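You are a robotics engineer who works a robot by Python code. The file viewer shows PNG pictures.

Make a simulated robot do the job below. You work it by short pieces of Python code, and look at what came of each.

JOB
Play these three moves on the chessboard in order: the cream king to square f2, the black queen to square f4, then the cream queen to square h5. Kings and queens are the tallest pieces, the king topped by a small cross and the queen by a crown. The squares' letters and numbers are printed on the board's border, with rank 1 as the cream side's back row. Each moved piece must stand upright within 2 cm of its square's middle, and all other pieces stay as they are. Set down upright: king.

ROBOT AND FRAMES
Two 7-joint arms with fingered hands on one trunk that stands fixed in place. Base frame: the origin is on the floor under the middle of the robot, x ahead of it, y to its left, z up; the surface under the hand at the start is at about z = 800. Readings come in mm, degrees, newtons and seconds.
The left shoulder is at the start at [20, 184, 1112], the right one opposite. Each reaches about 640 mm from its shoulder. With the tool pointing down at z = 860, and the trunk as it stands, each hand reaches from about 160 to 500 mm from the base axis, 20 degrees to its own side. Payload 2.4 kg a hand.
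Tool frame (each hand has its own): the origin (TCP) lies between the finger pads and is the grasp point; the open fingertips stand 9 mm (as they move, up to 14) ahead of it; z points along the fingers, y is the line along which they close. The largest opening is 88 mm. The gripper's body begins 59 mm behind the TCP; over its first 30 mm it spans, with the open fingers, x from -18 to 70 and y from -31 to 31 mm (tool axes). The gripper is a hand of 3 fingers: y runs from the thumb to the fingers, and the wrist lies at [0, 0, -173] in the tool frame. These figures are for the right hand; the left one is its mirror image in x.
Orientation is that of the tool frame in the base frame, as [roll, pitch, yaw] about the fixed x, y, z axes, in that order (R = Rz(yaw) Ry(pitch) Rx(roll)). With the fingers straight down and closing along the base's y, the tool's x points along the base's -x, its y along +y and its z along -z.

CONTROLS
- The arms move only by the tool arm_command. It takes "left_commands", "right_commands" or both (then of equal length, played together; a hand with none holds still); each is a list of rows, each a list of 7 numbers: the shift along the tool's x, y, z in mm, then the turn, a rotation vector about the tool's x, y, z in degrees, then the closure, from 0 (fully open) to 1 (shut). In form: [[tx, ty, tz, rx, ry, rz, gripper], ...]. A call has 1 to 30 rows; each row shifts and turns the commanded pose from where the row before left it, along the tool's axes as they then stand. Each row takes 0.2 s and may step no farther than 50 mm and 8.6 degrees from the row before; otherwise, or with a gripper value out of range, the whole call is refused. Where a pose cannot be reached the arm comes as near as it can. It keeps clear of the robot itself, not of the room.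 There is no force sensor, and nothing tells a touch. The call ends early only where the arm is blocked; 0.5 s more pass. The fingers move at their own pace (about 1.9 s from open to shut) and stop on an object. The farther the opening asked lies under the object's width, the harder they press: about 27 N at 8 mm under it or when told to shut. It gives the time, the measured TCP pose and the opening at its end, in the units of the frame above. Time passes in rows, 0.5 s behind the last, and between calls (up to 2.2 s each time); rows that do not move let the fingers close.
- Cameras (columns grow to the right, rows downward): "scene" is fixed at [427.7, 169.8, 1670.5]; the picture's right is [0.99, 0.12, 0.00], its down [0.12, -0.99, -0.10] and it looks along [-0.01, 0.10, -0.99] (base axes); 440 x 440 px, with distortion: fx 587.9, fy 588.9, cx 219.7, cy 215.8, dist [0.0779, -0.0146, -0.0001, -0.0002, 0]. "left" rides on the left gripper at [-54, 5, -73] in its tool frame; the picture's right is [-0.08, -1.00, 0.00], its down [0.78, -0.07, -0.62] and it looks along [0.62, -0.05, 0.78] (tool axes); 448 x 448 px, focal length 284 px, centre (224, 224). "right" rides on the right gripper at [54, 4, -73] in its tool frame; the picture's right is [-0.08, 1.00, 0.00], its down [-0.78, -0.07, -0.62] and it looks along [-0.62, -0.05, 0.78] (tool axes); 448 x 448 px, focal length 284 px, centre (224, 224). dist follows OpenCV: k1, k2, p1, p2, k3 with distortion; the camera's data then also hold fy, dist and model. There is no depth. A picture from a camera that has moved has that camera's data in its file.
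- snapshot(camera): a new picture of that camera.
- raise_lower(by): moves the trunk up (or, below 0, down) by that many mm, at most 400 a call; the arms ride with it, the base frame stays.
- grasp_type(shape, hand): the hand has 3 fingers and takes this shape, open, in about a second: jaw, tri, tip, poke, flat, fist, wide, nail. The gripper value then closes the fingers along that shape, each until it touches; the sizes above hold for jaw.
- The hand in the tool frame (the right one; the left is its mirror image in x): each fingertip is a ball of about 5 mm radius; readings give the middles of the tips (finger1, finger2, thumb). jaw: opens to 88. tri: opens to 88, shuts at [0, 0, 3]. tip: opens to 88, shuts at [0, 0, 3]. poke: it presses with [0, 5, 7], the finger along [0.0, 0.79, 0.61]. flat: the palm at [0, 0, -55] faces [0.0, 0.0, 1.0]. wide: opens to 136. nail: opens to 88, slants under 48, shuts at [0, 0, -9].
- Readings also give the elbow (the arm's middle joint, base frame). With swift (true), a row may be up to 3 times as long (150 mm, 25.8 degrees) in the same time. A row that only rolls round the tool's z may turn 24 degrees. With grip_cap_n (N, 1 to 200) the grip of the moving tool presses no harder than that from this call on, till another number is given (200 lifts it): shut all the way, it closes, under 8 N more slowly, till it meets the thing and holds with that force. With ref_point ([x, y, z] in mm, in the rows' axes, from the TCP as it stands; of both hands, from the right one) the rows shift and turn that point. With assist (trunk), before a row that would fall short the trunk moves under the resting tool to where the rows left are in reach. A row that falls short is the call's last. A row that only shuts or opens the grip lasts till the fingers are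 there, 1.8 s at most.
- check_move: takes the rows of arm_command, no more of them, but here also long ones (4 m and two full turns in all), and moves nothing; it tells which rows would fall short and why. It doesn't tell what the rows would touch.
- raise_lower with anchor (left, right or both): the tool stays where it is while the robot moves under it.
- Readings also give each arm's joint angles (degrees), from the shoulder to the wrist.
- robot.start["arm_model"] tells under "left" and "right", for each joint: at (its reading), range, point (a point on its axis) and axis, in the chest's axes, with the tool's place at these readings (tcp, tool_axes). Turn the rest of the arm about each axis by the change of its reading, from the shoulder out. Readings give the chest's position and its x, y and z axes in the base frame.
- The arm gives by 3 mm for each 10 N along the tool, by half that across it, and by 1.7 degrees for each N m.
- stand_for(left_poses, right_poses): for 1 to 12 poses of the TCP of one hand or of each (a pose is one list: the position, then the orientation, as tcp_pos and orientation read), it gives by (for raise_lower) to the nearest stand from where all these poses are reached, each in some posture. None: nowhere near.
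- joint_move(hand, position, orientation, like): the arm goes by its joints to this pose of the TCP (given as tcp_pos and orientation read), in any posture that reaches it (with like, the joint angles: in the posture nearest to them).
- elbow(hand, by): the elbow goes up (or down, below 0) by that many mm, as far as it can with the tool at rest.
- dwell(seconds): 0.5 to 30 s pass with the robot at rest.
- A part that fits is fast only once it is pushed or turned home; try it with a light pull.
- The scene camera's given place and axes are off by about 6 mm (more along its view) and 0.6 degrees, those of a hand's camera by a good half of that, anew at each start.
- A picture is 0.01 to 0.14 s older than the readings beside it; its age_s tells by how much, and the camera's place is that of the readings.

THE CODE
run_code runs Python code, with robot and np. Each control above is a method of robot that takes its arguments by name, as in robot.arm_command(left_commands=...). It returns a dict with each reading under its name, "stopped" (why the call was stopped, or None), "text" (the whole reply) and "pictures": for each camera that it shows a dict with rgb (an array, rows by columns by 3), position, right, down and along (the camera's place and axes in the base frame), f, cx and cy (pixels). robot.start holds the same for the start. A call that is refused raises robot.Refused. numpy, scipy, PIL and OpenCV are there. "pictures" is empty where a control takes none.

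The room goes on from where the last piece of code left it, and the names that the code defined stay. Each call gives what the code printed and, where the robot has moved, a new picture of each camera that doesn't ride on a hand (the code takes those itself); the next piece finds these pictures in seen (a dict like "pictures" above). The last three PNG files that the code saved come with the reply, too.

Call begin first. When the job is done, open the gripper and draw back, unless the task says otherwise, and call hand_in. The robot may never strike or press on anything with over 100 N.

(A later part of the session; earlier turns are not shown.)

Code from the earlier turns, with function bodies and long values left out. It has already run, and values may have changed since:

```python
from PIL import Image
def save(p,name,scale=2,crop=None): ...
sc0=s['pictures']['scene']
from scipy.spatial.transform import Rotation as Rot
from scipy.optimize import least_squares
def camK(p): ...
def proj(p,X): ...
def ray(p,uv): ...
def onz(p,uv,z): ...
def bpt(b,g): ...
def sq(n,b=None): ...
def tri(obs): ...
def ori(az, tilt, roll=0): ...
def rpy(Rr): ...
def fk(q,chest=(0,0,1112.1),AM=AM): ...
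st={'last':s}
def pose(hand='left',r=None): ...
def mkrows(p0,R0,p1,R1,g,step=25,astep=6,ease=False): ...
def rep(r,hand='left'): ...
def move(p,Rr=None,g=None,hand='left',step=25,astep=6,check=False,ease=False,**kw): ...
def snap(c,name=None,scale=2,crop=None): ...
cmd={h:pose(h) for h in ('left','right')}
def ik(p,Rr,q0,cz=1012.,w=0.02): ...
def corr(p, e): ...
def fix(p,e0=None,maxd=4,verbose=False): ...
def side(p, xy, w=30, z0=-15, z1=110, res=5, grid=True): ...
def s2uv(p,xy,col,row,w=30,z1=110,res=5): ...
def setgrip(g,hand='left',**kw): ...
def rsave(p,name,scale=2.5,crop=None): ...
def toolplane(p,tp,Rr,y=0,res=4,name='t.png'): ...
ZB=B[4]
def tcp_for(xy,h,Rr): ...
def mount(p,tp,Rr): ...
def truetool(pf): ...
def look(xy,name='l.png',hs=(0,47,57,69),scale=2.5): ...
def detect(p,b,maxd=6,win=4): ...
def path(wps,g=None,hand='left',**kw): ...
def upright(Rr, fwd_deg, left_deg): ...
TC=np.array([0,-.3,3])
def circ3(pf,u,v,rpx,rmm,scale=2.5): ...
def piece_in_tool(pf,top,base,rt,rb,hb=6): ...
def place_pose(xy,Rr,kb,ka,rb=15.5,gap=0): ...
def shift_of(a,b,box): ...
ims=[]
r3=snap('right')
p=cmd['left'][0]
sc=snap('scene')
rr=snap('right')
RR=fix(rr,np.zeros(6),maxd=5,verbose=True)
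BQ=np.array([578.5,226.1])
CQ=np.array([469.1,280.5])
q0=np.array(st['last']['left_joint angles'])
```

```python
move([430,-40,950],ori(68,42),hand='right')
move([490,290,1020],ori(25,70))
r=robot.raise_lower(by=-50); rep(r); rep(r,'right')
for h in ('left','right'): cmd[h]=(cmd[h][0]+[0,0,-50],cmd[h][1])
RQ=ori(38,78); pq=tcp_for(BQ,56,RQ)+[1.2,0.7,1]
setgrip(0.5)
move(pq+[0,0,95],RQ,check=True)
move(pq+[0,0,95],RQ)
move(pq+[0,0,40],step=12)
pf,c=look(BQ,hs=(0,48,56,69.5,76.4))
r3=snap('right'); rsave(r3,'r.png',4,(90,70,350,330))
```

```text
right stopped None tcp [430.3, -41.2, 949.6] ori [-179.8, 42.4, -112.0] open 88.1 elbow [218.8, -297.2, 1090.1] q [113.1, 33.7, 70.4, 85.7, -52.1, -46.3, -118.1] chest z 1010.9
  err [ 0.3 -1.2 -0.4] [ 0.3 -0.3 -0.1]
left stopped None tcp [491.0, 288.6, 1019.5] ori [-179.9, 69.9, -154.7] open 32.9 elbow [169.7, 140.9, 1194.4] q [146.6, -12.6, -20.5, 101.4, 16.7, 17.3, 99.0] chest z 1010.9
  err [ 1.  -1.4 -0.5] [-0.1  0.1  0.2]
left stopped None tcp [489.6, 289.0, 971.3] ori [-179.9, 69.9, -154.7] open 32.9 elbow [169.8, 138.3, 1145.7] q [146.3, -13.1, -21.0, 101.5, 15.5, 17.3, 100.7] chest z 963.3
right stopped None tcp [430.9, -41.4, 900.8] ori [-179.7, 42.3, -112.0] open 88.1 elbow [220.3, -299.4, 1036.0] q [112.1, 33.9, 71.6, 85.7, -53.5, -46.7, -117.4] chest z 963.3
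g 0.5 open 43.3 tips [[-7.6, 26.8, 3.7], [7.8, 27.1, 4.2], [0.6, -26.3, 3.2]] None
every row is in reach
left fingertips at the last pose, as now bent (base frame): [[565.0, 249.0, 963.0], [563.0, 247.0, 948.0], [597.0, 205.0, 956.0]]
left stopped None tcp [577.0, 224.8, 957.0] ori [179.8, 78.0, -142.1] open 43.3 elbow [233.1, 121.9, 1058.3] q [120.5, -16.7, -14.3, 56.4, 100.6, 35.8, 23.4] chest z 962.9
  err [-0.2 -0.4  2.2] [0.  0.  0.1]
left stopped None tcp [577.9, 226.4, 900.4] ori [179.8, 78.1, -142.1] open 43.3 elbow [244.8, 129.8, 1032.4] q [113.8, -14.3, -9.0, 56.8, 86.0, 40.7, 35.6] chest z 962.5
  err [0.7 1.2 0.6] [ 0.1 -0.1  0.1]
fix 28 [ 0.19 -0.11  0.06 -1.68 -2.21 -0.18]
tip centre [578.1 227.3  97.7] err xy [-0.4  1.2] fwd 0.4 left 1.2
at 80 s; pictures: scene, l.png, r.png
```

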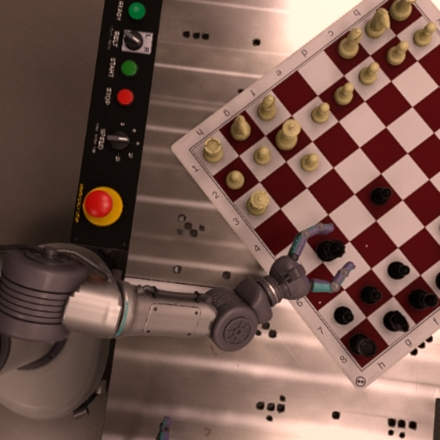

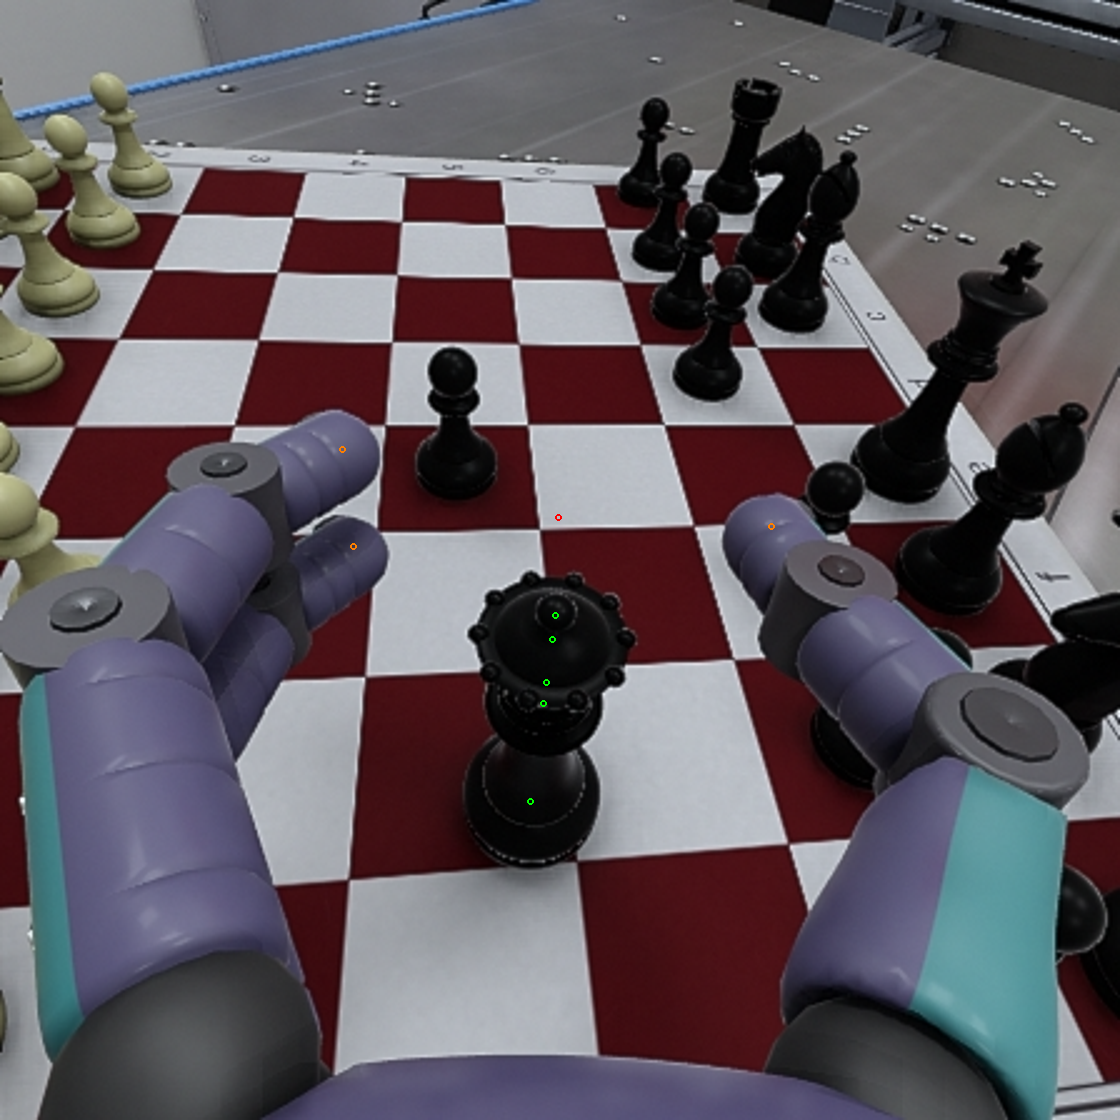

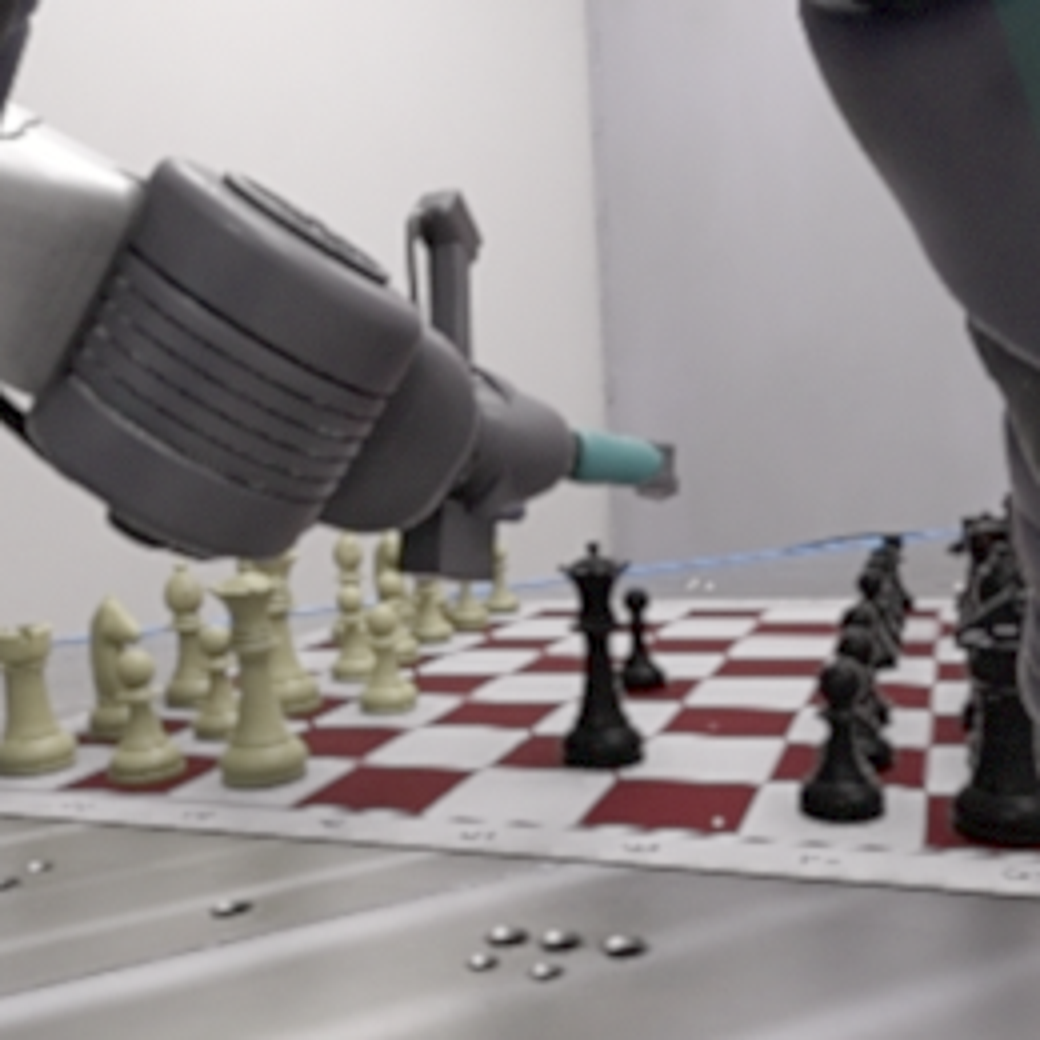

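```python
move(cmd['left'][0]+[0,-0.3,-30],step=8)
pf,c=look(BQ,hs=(0,48,56,69.5,76.4))
e=np.r_[BQ,56]-c; 
move(cmd['left'][0]+e,step=4)
pf,c=look(BQ,hs=(0,48,56,69.5,76.4))
r3=snap('right'); rsave(r3,'r.png',4,(90,70,350,330))
RQ2=ori(47,78); g0=cmd['left'][0].copy()
gq=g0+np.r_[sq('f4')[:2]-BQ,0]+RQ.apply(TC)-RQ2.apply(TC)
rows=mkrows(g0,RQ,g0+[0,0,12],RQ,1,6)+mkrows(g0+[0,0,12],RQ,gq+[0,0,12],RQ2,1,15)+mkrows(gq+[0,0,12],RQ2,gq,RQ2,1,6)
print(robot.check_move(left_commands=rows)['text'])
```

```text
left stopped None tcp [577.8, 222.8, 870.9] ori [179.6, 78.1, -142.4] open 43.3 elbow [250.7, 131.8, 1014.0] q [109.1, -13.1, -7.1, 54.8, 81.1, 43.1, 39.3] chest z 961.5
  err [ 0.6 -2.1  1.1] [ 0.1 -0.  -0. ]
fix 23 [ 0.31 -0.06 -0.03 -1.7  -1.19  0.4 ]
tip centre [578.2 226.7  68.3] err xy [-0.3  0.6] fwd 0.1 left 0.6
left stopped None tcp [579.7, 225.0, 859.4] ori [-179.9, 78.0, -141.9] open 43.3 elbow [250.8, 132.5, 1003.7] q [106.5, -12.9, -7.4, 52.8, 80.6, 43.5, 40.1] chest z 961.5
  err [2.2 0.6 1.9] [-0. -0.  0.]
fix 24 [ 0.2   0.03 -0.09 -1.03 -1.67 -0.14]
tip centre [579.3 227.2  56.2] err xy [0.8 1.1] fwd 1.3 left 0.4
every row is in reach
left fingertips at the last pose, as now bent (base frame): [[560.0, 335.0, 866.0], [557.0, 332.0, 850.0], [598.0, 295.0, 858.0]]
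at 82 s; pictures: scene, l.png, r.png
```

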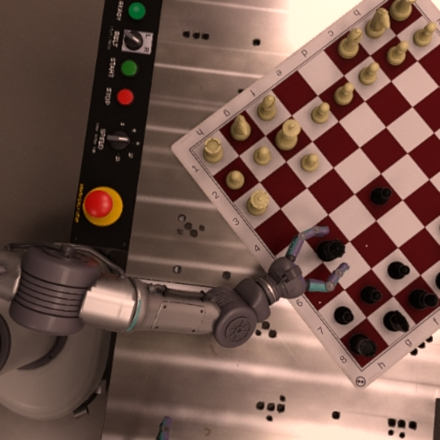

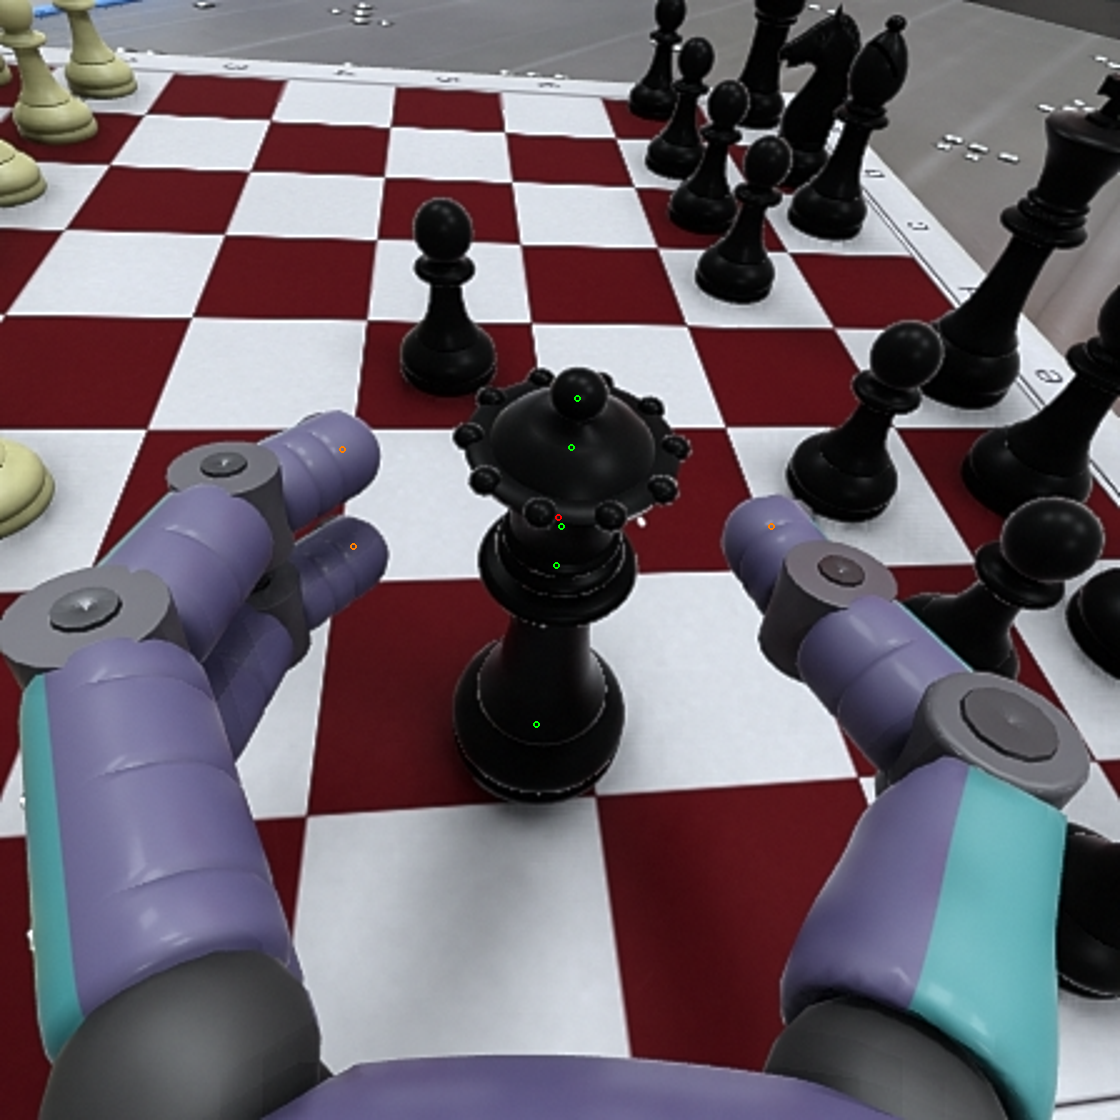

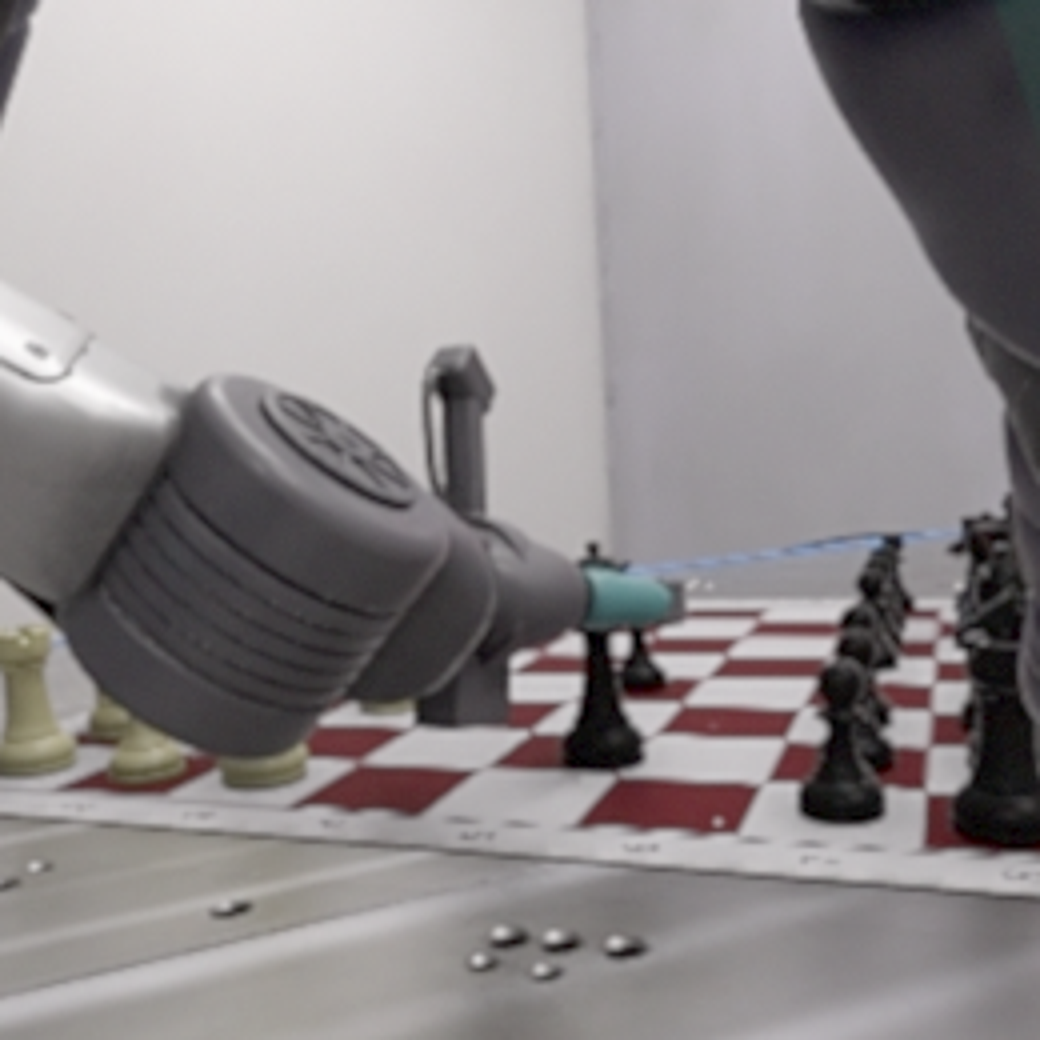

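```python
ims=[snap('left')['rgb']]
setgrip(0.7,grip_cap_n=3)
setgrip(1.0,grip_cap_n=3)
ims.append(snap('left')['rgb'])
print('base',shift_of(ims[0],ims[1],(185,275,250,322)),'ball',shift_of(ims[0],ims[1],(215,145,248,175)))
def strip(ims,box=(160,130,300,335),k=3.2,name='m.png'):
    x0,y0,x1,y1=box; a=np.hstack([i[y0:y1,x0:x1] for i in ims]); a=(255*(a/255.)**0.7).astype(np.uint8)
    Image.fromarray(a).resize((int(a.shape[1]*k),int(a.shape[0]*k)),Image.BICUBIC).save(name)
b=shift_of(ims[0],ims[1],(185,275,250,322))
if max(abs(b[0]),abs(b[1]))<7 and b[2]>0.8:
    move(g0+[0,0,5],step=3)
    ims.append(snap('left')['rgb'])
    print('base',shift_of(ims[0],ims[2],(185,275,250,322)),'ball',shift_of(ims[0],ims[2],(215,145,248,175)))
strip(ims)
```

```text
g 0.7 open 27.0 tips [[-8.4, 18.1, 2.8], [8.4, 17.7, 3.2], [0.0, -19.5, 2.2]] None
g 1.0 open 13.9 tips [[-7.9, 12.3, 4.3], [7.6, 13.2, 4.3], [0.1, -12.7, 3.1]] None
base (0.25, -0.25, 0.98) ball (4.75, -0.75, 0.97)
left stopped None tcp [578.3, 224.5, 864.0] ori [179.8, 78.0, -142.3] open 12.8 elbow [251.1, 133.7, 1009.5] q [107.6, -12.9, -7.2, 53.7, 80.7, 43.4, 39.8] chest z 961.5
  err [0.8 0.1 1.5] [ 0.   0.  -0.1]
base (-2.0, 2.0, 0.86) ball (7.0, 0.25, 0.95)
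at 85 s; pictures: scene, m.png
```

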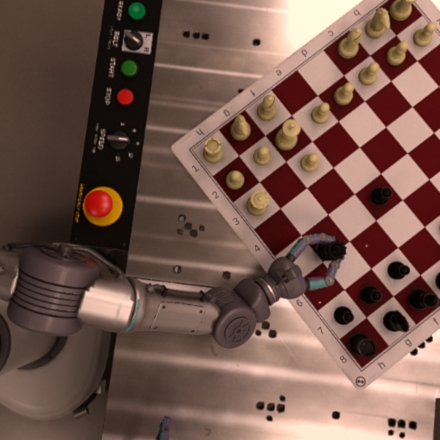

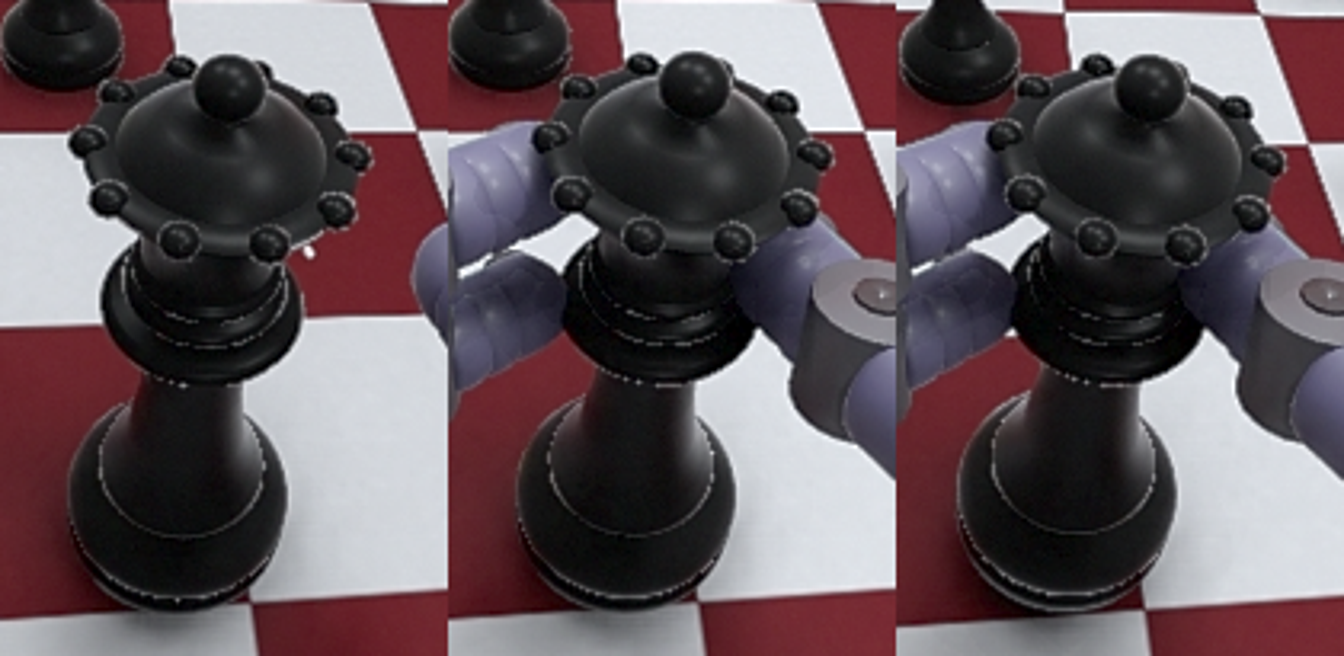

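```python
RQm=ori(43,78)
gm=g0+np.r_[(sq('f4')[:2]-BQ)/2,0]+RQ.apply(TC)-RQm.apply(TC)
path([(g0+[0,0,9],None,4),(gm+[0,0,9],RQm,12)])
ims.append(snap('left')['rgb'])
b=shift_of(ims[2],ims[3],(190,270,240,312)); print('base',b,'ball',shift_of(ims[2],ims[3],(222,145,255,175)))
if max(abs(b[0]),abs(b[1]))<5 and b[2]>0.7:
    path([(gq+[0,0,8],RQ2,10)])
    pf,c=look(sq('f4'),hs=(0,48,56,69.5,76.4)); ims.append(pf['rgb'])
    print('base',shift_of(ims[2],ims[4],(190,270,240,312)),'ball',shift_of(ims[2],ims[4],(222,145,255,175)))
strip(ims[2:])
r3=snap('right'); rsave(r3,'r.png',4,(90,70,350,330))
```

```text
left stopped None tcp [576.9, 267.0, 868.1] ori [179.6, 78.0, -137.2] open 12.2 elbow [255.2, 150.7, 1003.2] q [106.5, -8.0, -7.4, 50.7, 82.5, 44.2, 36.2] chest z 961.5
  err [ 0.7 -1.8  1.6]
base (6.75, 7.75, 0.53) ball (2.5, 10.0, 0.66)
at 86 s; pictures: scene, m.png, r.png
```

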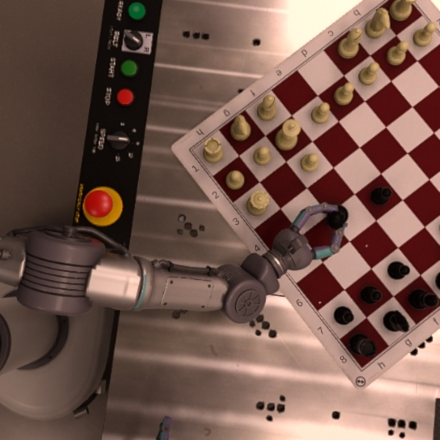

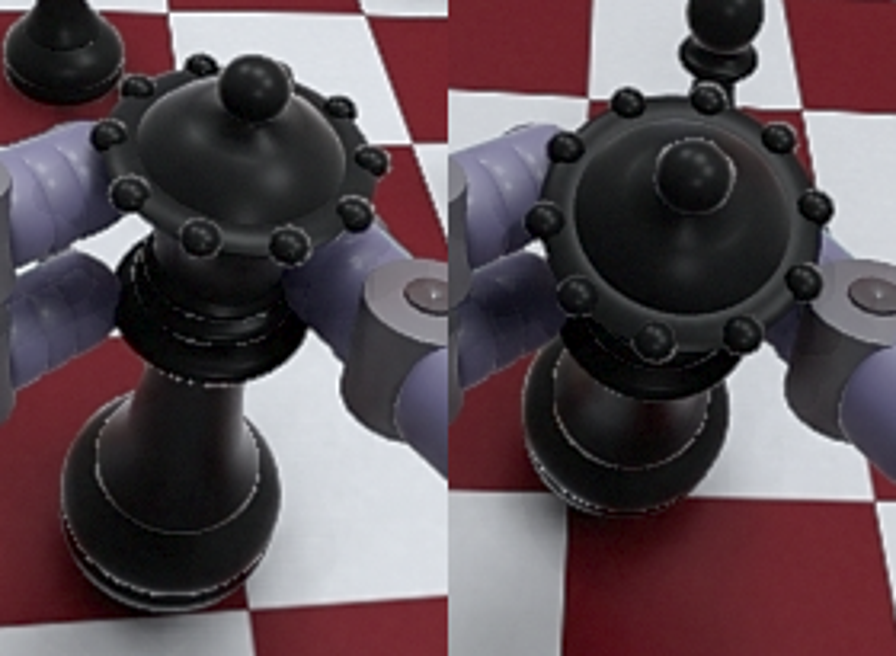

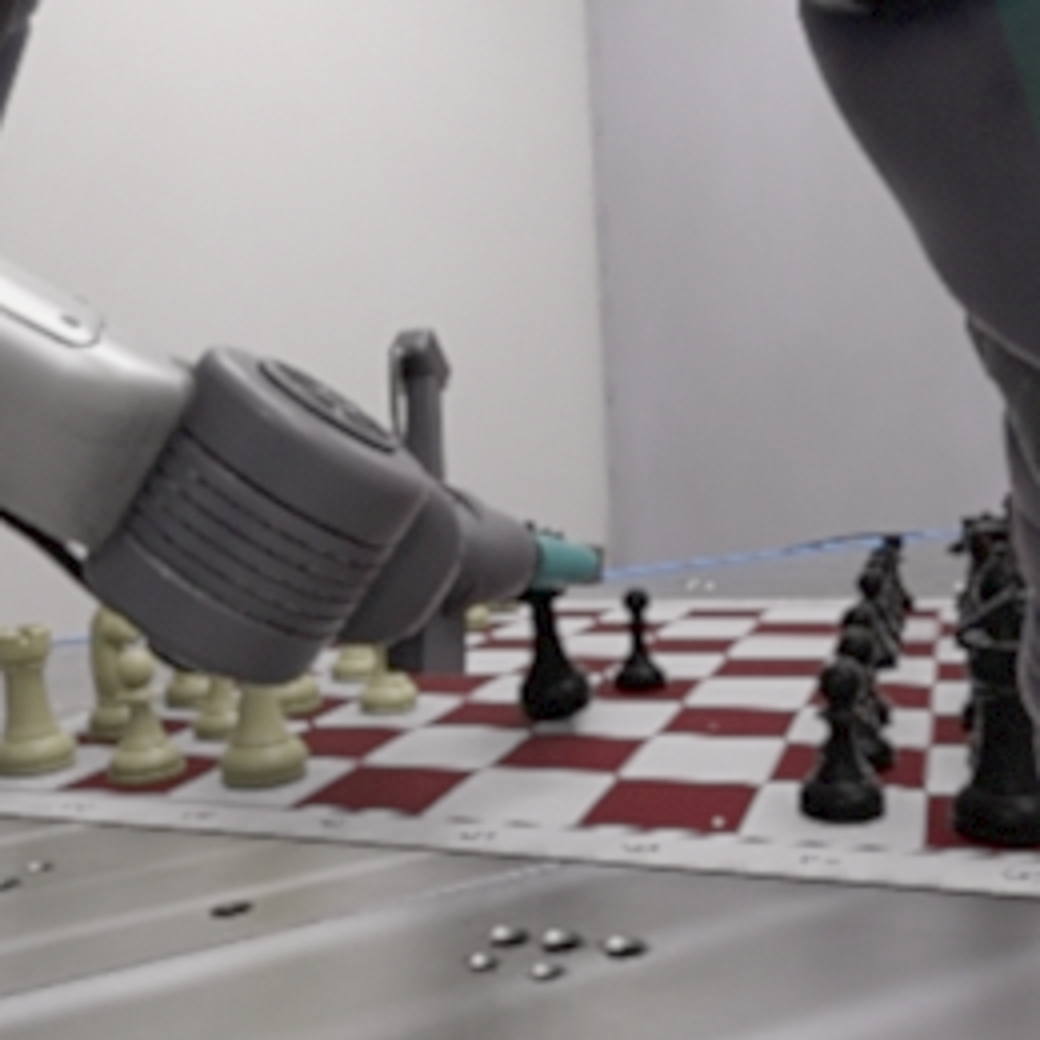

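```python
pf,c=look(sq('f4'),hs=(0,))
print(shift_of(ims[3],pf['rgb'],(190,255,240,290)),shift_of(ims[3],pf['rgb'],(220,170,255,200)))
im=(255*(pf['rgb'][130:330,140:320]/255.)**0.6).astype(np.uint8)
Image.fromarray(im).resize((900,1000),Image.BICUBIC).save('z.png')
```

```text
fix 20 [ 0.16  0.   -0.01 -1.9  -2.62  0.3 ]
tip centre [577.4 270.3  64.1] err xy [  1.7 -45. ] fwd -29.4 left -34.0
(0.0, 0.0, 1.0) (0.0, 0.0, 1.0)
at 86 s; pictures: l.png, z.png
```

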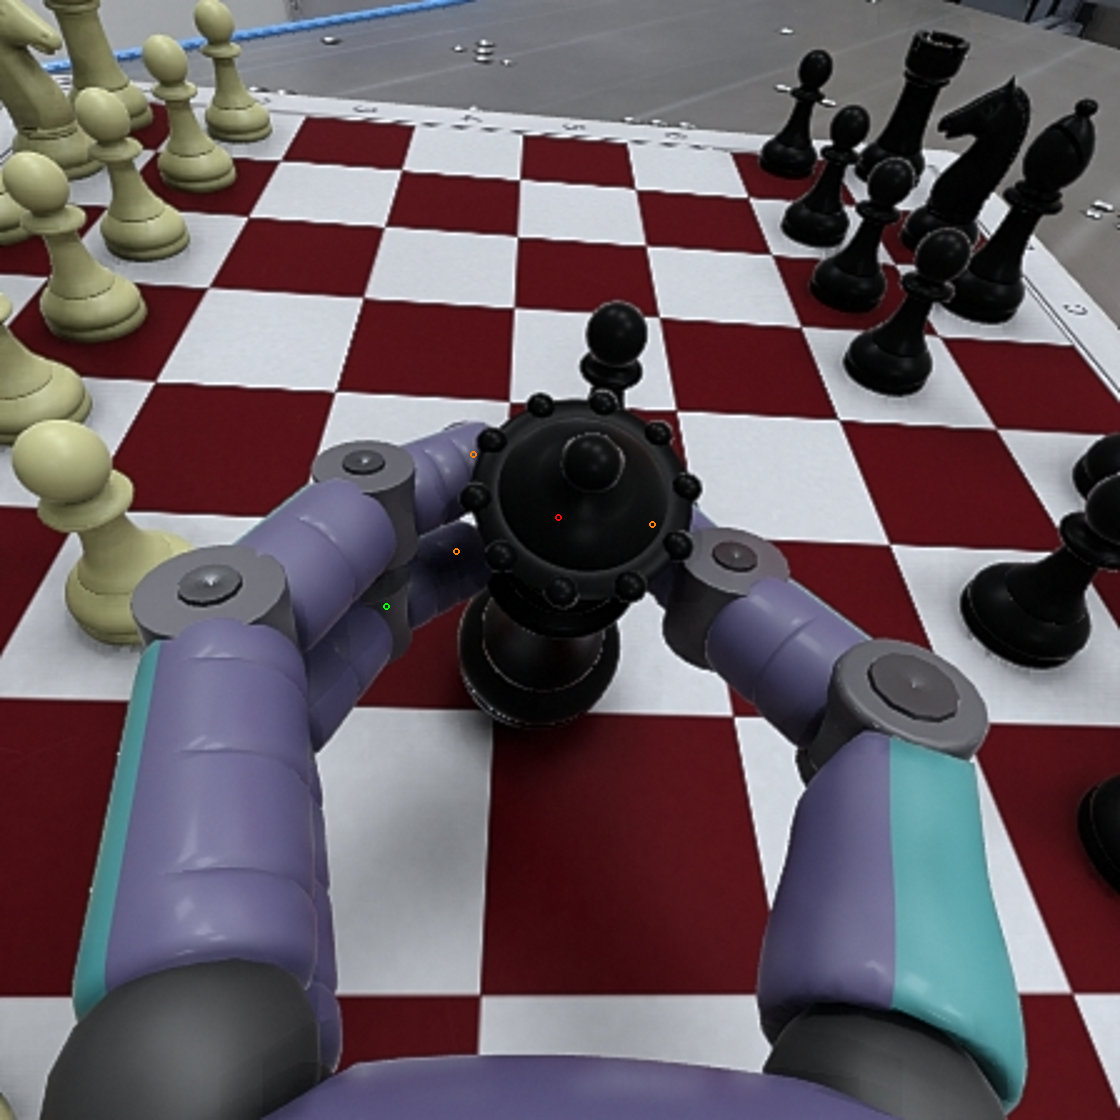

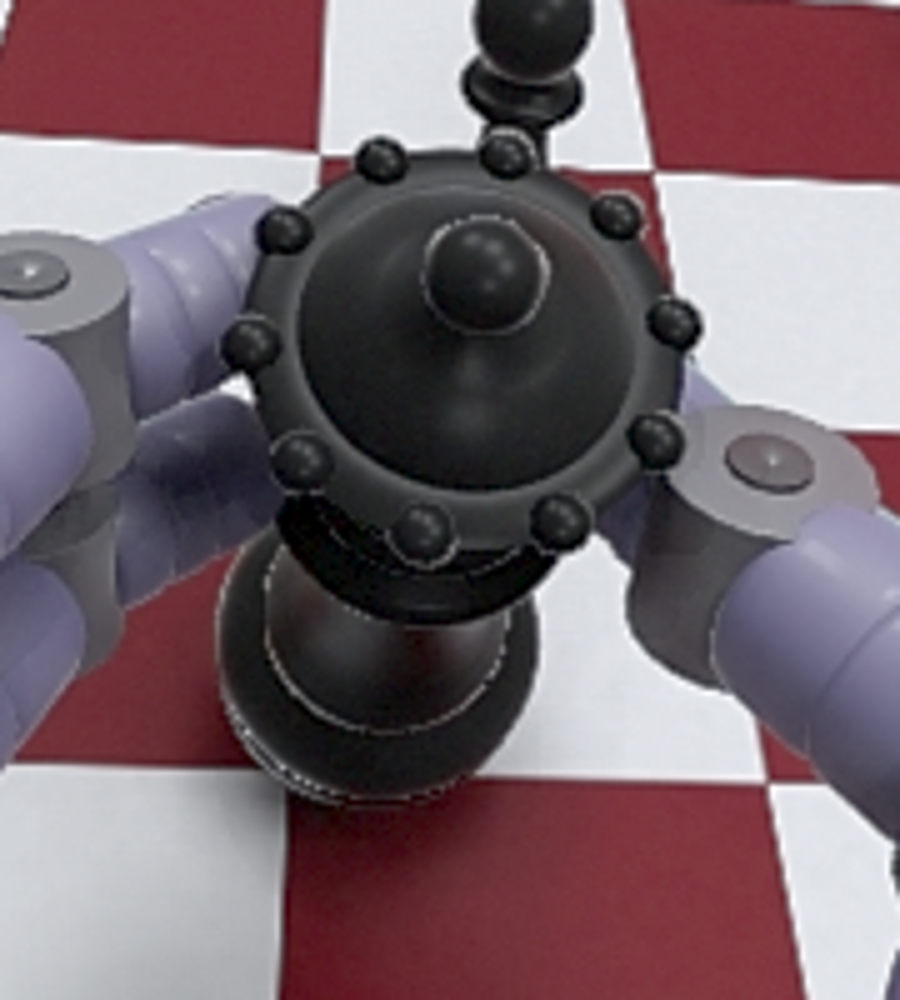

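```python
def fitq(pf,beads,ball,base,rb_px,x0):
    def model(x):
        Rq=Rot.from_rotvec([x[3],x[4],0])*Rot.from_rotvec([0,0,x[5]])
        an=-np.arange(10)*2*np.pi/10
        P=np.r_[np.c_[x[6]*np.cos(an),x[6]*np.sin(an),np.full(10,x[7])],[[0,0,76.4],[0,0,5]]]
        return Rq.apply(P)+x[:3],Rq
    def f(x):
        P,Rq=model(x); uv=proj(pf,P); dep=(P[-1]-pf['position'])@pf['along']
        return np.r_[(uv[:10]-beads).ravel(),uv[10]-ball,(uv[11]-base)*.7,(284*15.4/dep-rb_px),(x[6]-12)*5,(x[7]-69.8)*1]
    best=min((least_squares(f,[*x0,0,0,a,12,69.8]) for a in np.arange(0,6.3,1)),key=lambda r:r.cost)
    P,Rq=model(best.x); a=Rq.apply([0,0,1]); tp,Rr=truetool(pf)
    f_=Rr.apply([0,0,1]);f_[2]=0;f_/=np.linalg.norm(f_); l_=np.array([-f_[1],f_[0],0])
    print('cost',round(best.cost,2),'base',(best.x[:3]-[0,0,ZB]).round(1),'lean fwd',np.degrees(np.arctan2(a@f_,a[2])).round(1),'left',np.degrees(np.arctan2(a@l_,a[2])).round(1),best.x[6:].round(2))
    return Rr.inv().apply(best.x[:3]-tp),Rr.inv().apply(a)
cv_=lambda P,k,o:(np.array(P,float)+.5)/k-.5+o
qb,qa=fitq(pf,cv_([(380,158),(506,153),(617,216),(676,323),(657,440),(560,523),(421,533),(303,461),(249,344),(283,230)],5,[140,130]),cv_((486,273),5,[140,130]),cv_((378,640),5,[140,130]),32.2,[585,280,812])
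print(qb,qa,st['last']['left_fingertips'])
```

```text
cost 0.73 base [587.1 279.8  10.2] lean fwd -17.6 left -1.9 [11.95 69.75]
[51.6827365   0.80261999 26.19631185] [-0.86731412 -0.03055261 -0.49682266] [[-8.3, 10.8, 3.5], [7.6, 13.2, 4.3], [0.1, -12.7, 3.1]]
at 86 s; pictures: none, as the robot has not moved
```

```python
RQ3=upright(RQm,-17.6,-1.9); print(rpy(RQ3))
tq=sq('f4')[:2]-np.array([1.5,0])
pq,lean=place_pose(tq,RQ3,qb,qa,15.4); print(pq,lean)
tpn,_=truetool(pf); off=cmd['left'][0]-tpn; print('cmd minus seen',off)
pq=pq+off
p0,R0=cmd['left']
rows=mkrows(p0,R0,pq+[0,0,3.5],RQ3,1,10,5)
chk=robot.check_move(left_commands=rows)['text']; print(len(rows),chk)
if chk.startswith('every'):
    path([(pq+[0,0,3.5],RQ3,10)],grip_cap_n=1.5)
    pf,c=look(sq('f4'),hs=(0,))
    im=(255*(pf['rgb'][130:330,140:320]/255.)**0.6).astype(np.uint8)
    Image.fromarray(im).resize((900,1000),Image.BICUBIC).save('z.png')
    r3=snap('right'); rsave(r3,'r.png',4,(90,70,350,330))
```

```text
[-176.33710423024473, 60.34965427504406, -133.53526118674372]
[575.49711721 317.92284938 860.13049806] 0.213911754556397
cmd minus seen [-0.77702633 -0.37707791 -1.92203077]
5 every row is in reach
left fingertips at the last pose, as now bent (base frame): [[573.0, 330.0, 868.0], [566.0, 325.0, 854.0], [586.0, 309.0, 862.0]]
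left stopped None tcp [575.7, 317.1, 862.6] ori [-176.4, 60.2, -133.6] open 12.5 elbow [256.6, 205.8, 1021.7] q [110.0, 6.6, 5.9, 45.2, 98.2, 37.3, 5.1] chest z 961.5
  err [ 1.  -0.4  0.9]
fix 18 [ 0.15 -0.07  0.1  -1.06 -2.37  0.11]
tip centre [574.8 319.7  58.7] err xy [-0.9  4.4] fwd 2.3 left 3.9
at 88 s; pictures: scene, l.png, z.png, r.png
```

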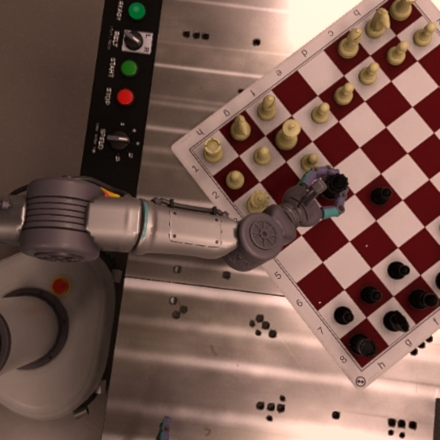

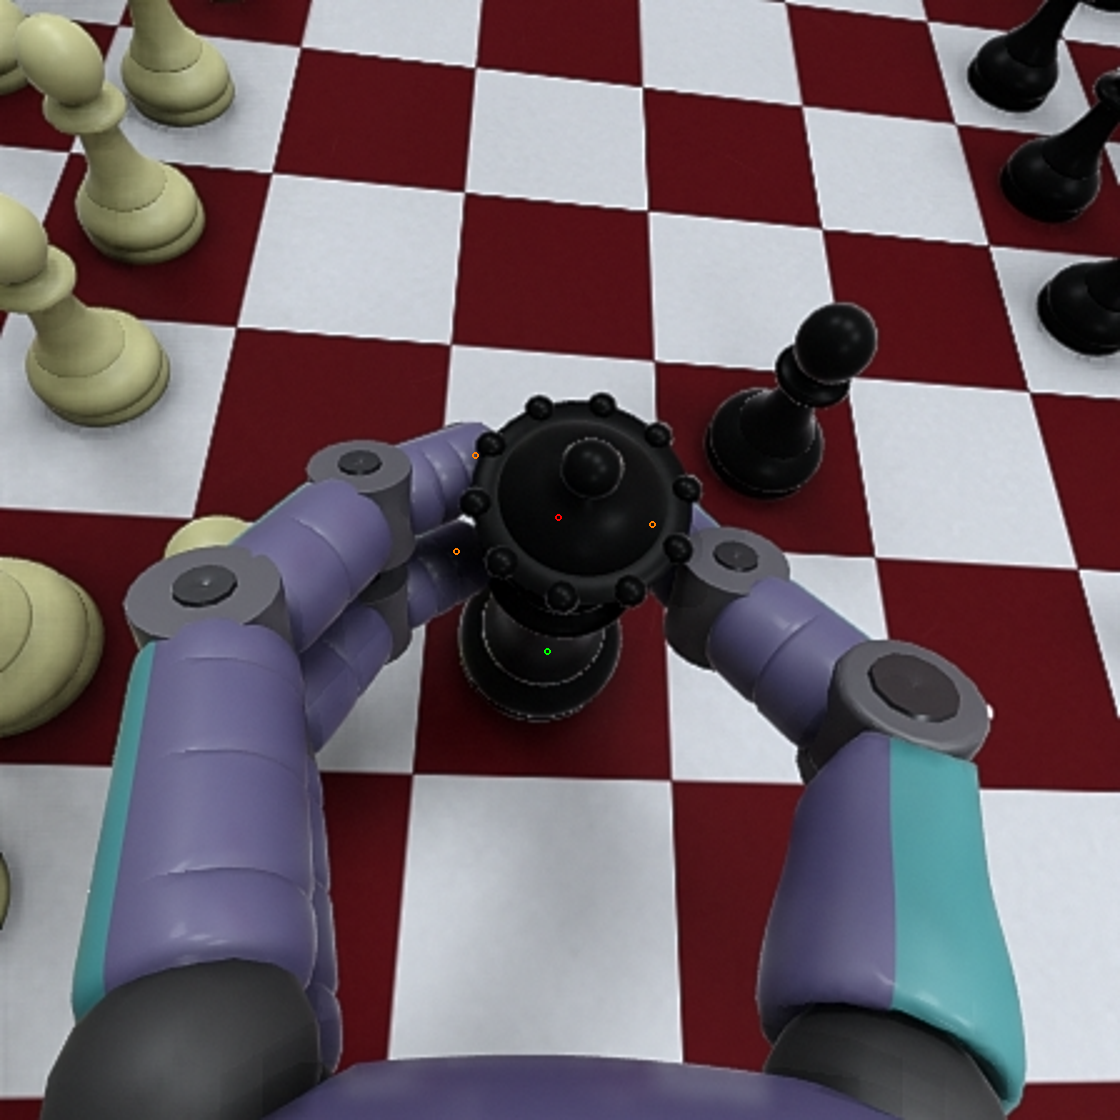

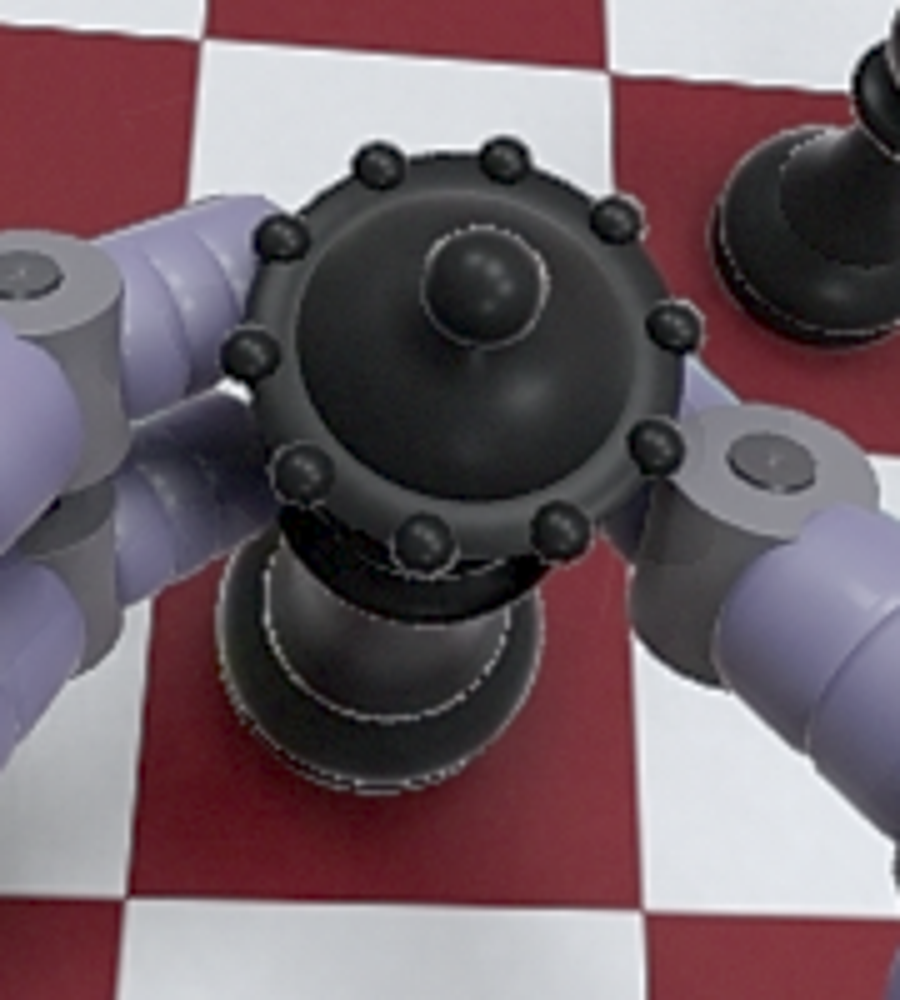

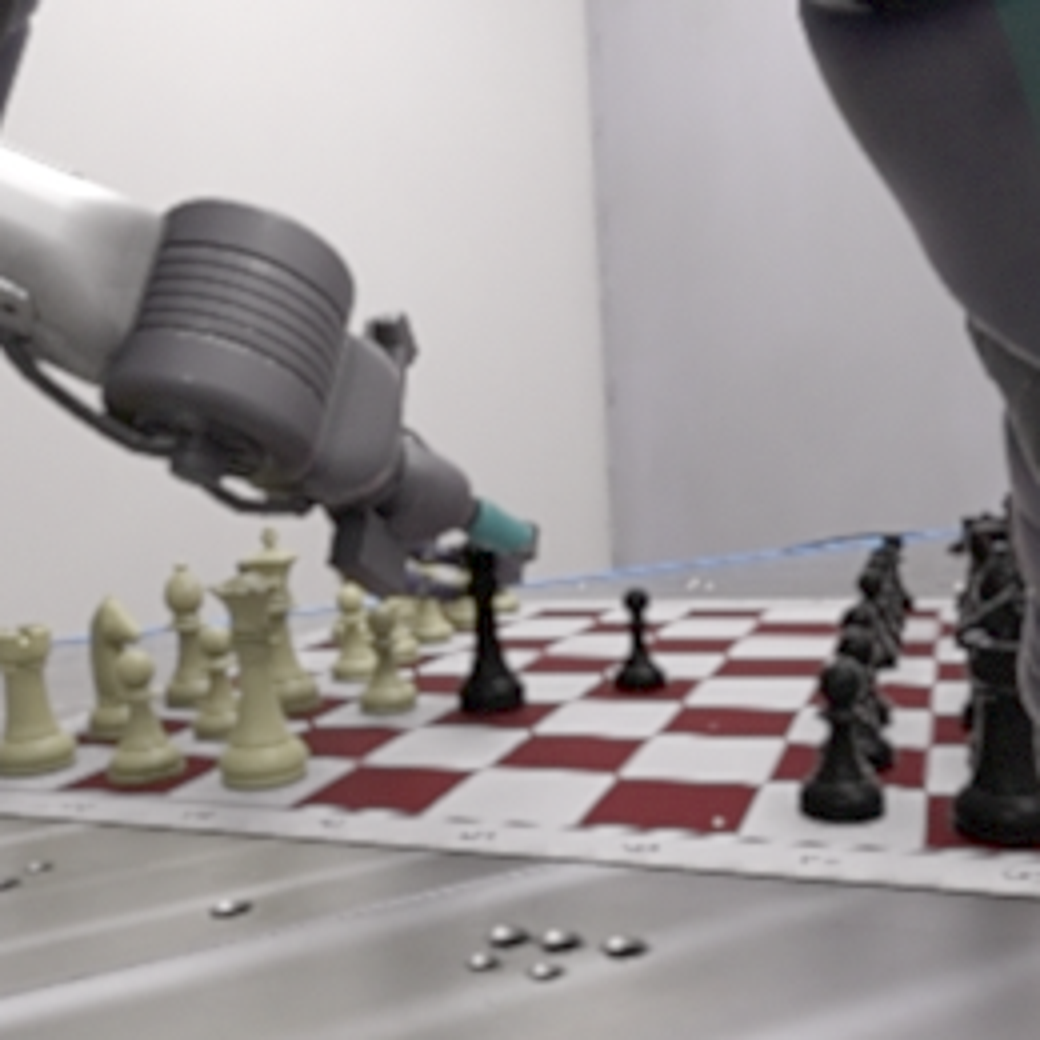

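```python
ref=pf['rgb']
move(cmd['left'][0]-[0,0,3.8],step=2)
pf,c=look(sq('f4'),hs=(0,))
b=shift_of(ref,pf['rgb'],(222,172,252,202)); print(b)
ims=[ref,pf['rgb']]
if max(abs(b[0]),abs(b[1]))<8 and b[2]>0.8 and c[2]<56.6:
    for g in (0.78,0.68,0.58):
        setgrip(g)
    pf,c=look(sq('f4'),hs=(0,69.8,76.4)); ims.append(pf['rgb'])
strip(ims)
```

```text
left stopped None tcp [574.9, 316.9, 859.5] ori [-176.3, 60.5, -133.4] open 12.6 elbow [253.2, 207.6, 1016.9] q [109.6, 6.5, 5.6, 45.3, 97.6, 37.0, 6.1] chest z 961.6
  err [ 0.2 -0.6  1.6] [ 0.1 -0.1  0.1]
fix 18 [ 0.19 -0.02 -0.   -2.65 -2.29  0.55]
tip centre [574.7 319.8  55.8] err xy [-1.   4.5] fwd 2.3 left 4.0
(0.5, -3.25, 0.91)
g 0.78 open 19.4 tips [[-7.6, 15.3, 4.2], [8.3, 15.1, 3.3], [0.2, -16.2, 3.1]] None
g 0.68 open 26.6 tips [[-8.8, 18.8, 4.3], [7.9, 19.6, 3.5], [-0.7, -19.7, 2.6]] None
g 0.58 open 35.9 tips [[-8.8, 23.0, 4.3], [8.1, 23.5, 3.5], [0.3, -24.3, 3.4]] None
fix 18 [ 0.1   0.03 -0.04 -1.92 -1.81  1.11]
tip centre [574.8 319.6  54.3] err xy [-0.9  4.3] fwd 2.3 left 3.8
at 91 s; pictures: scene, l.png, m.png
```

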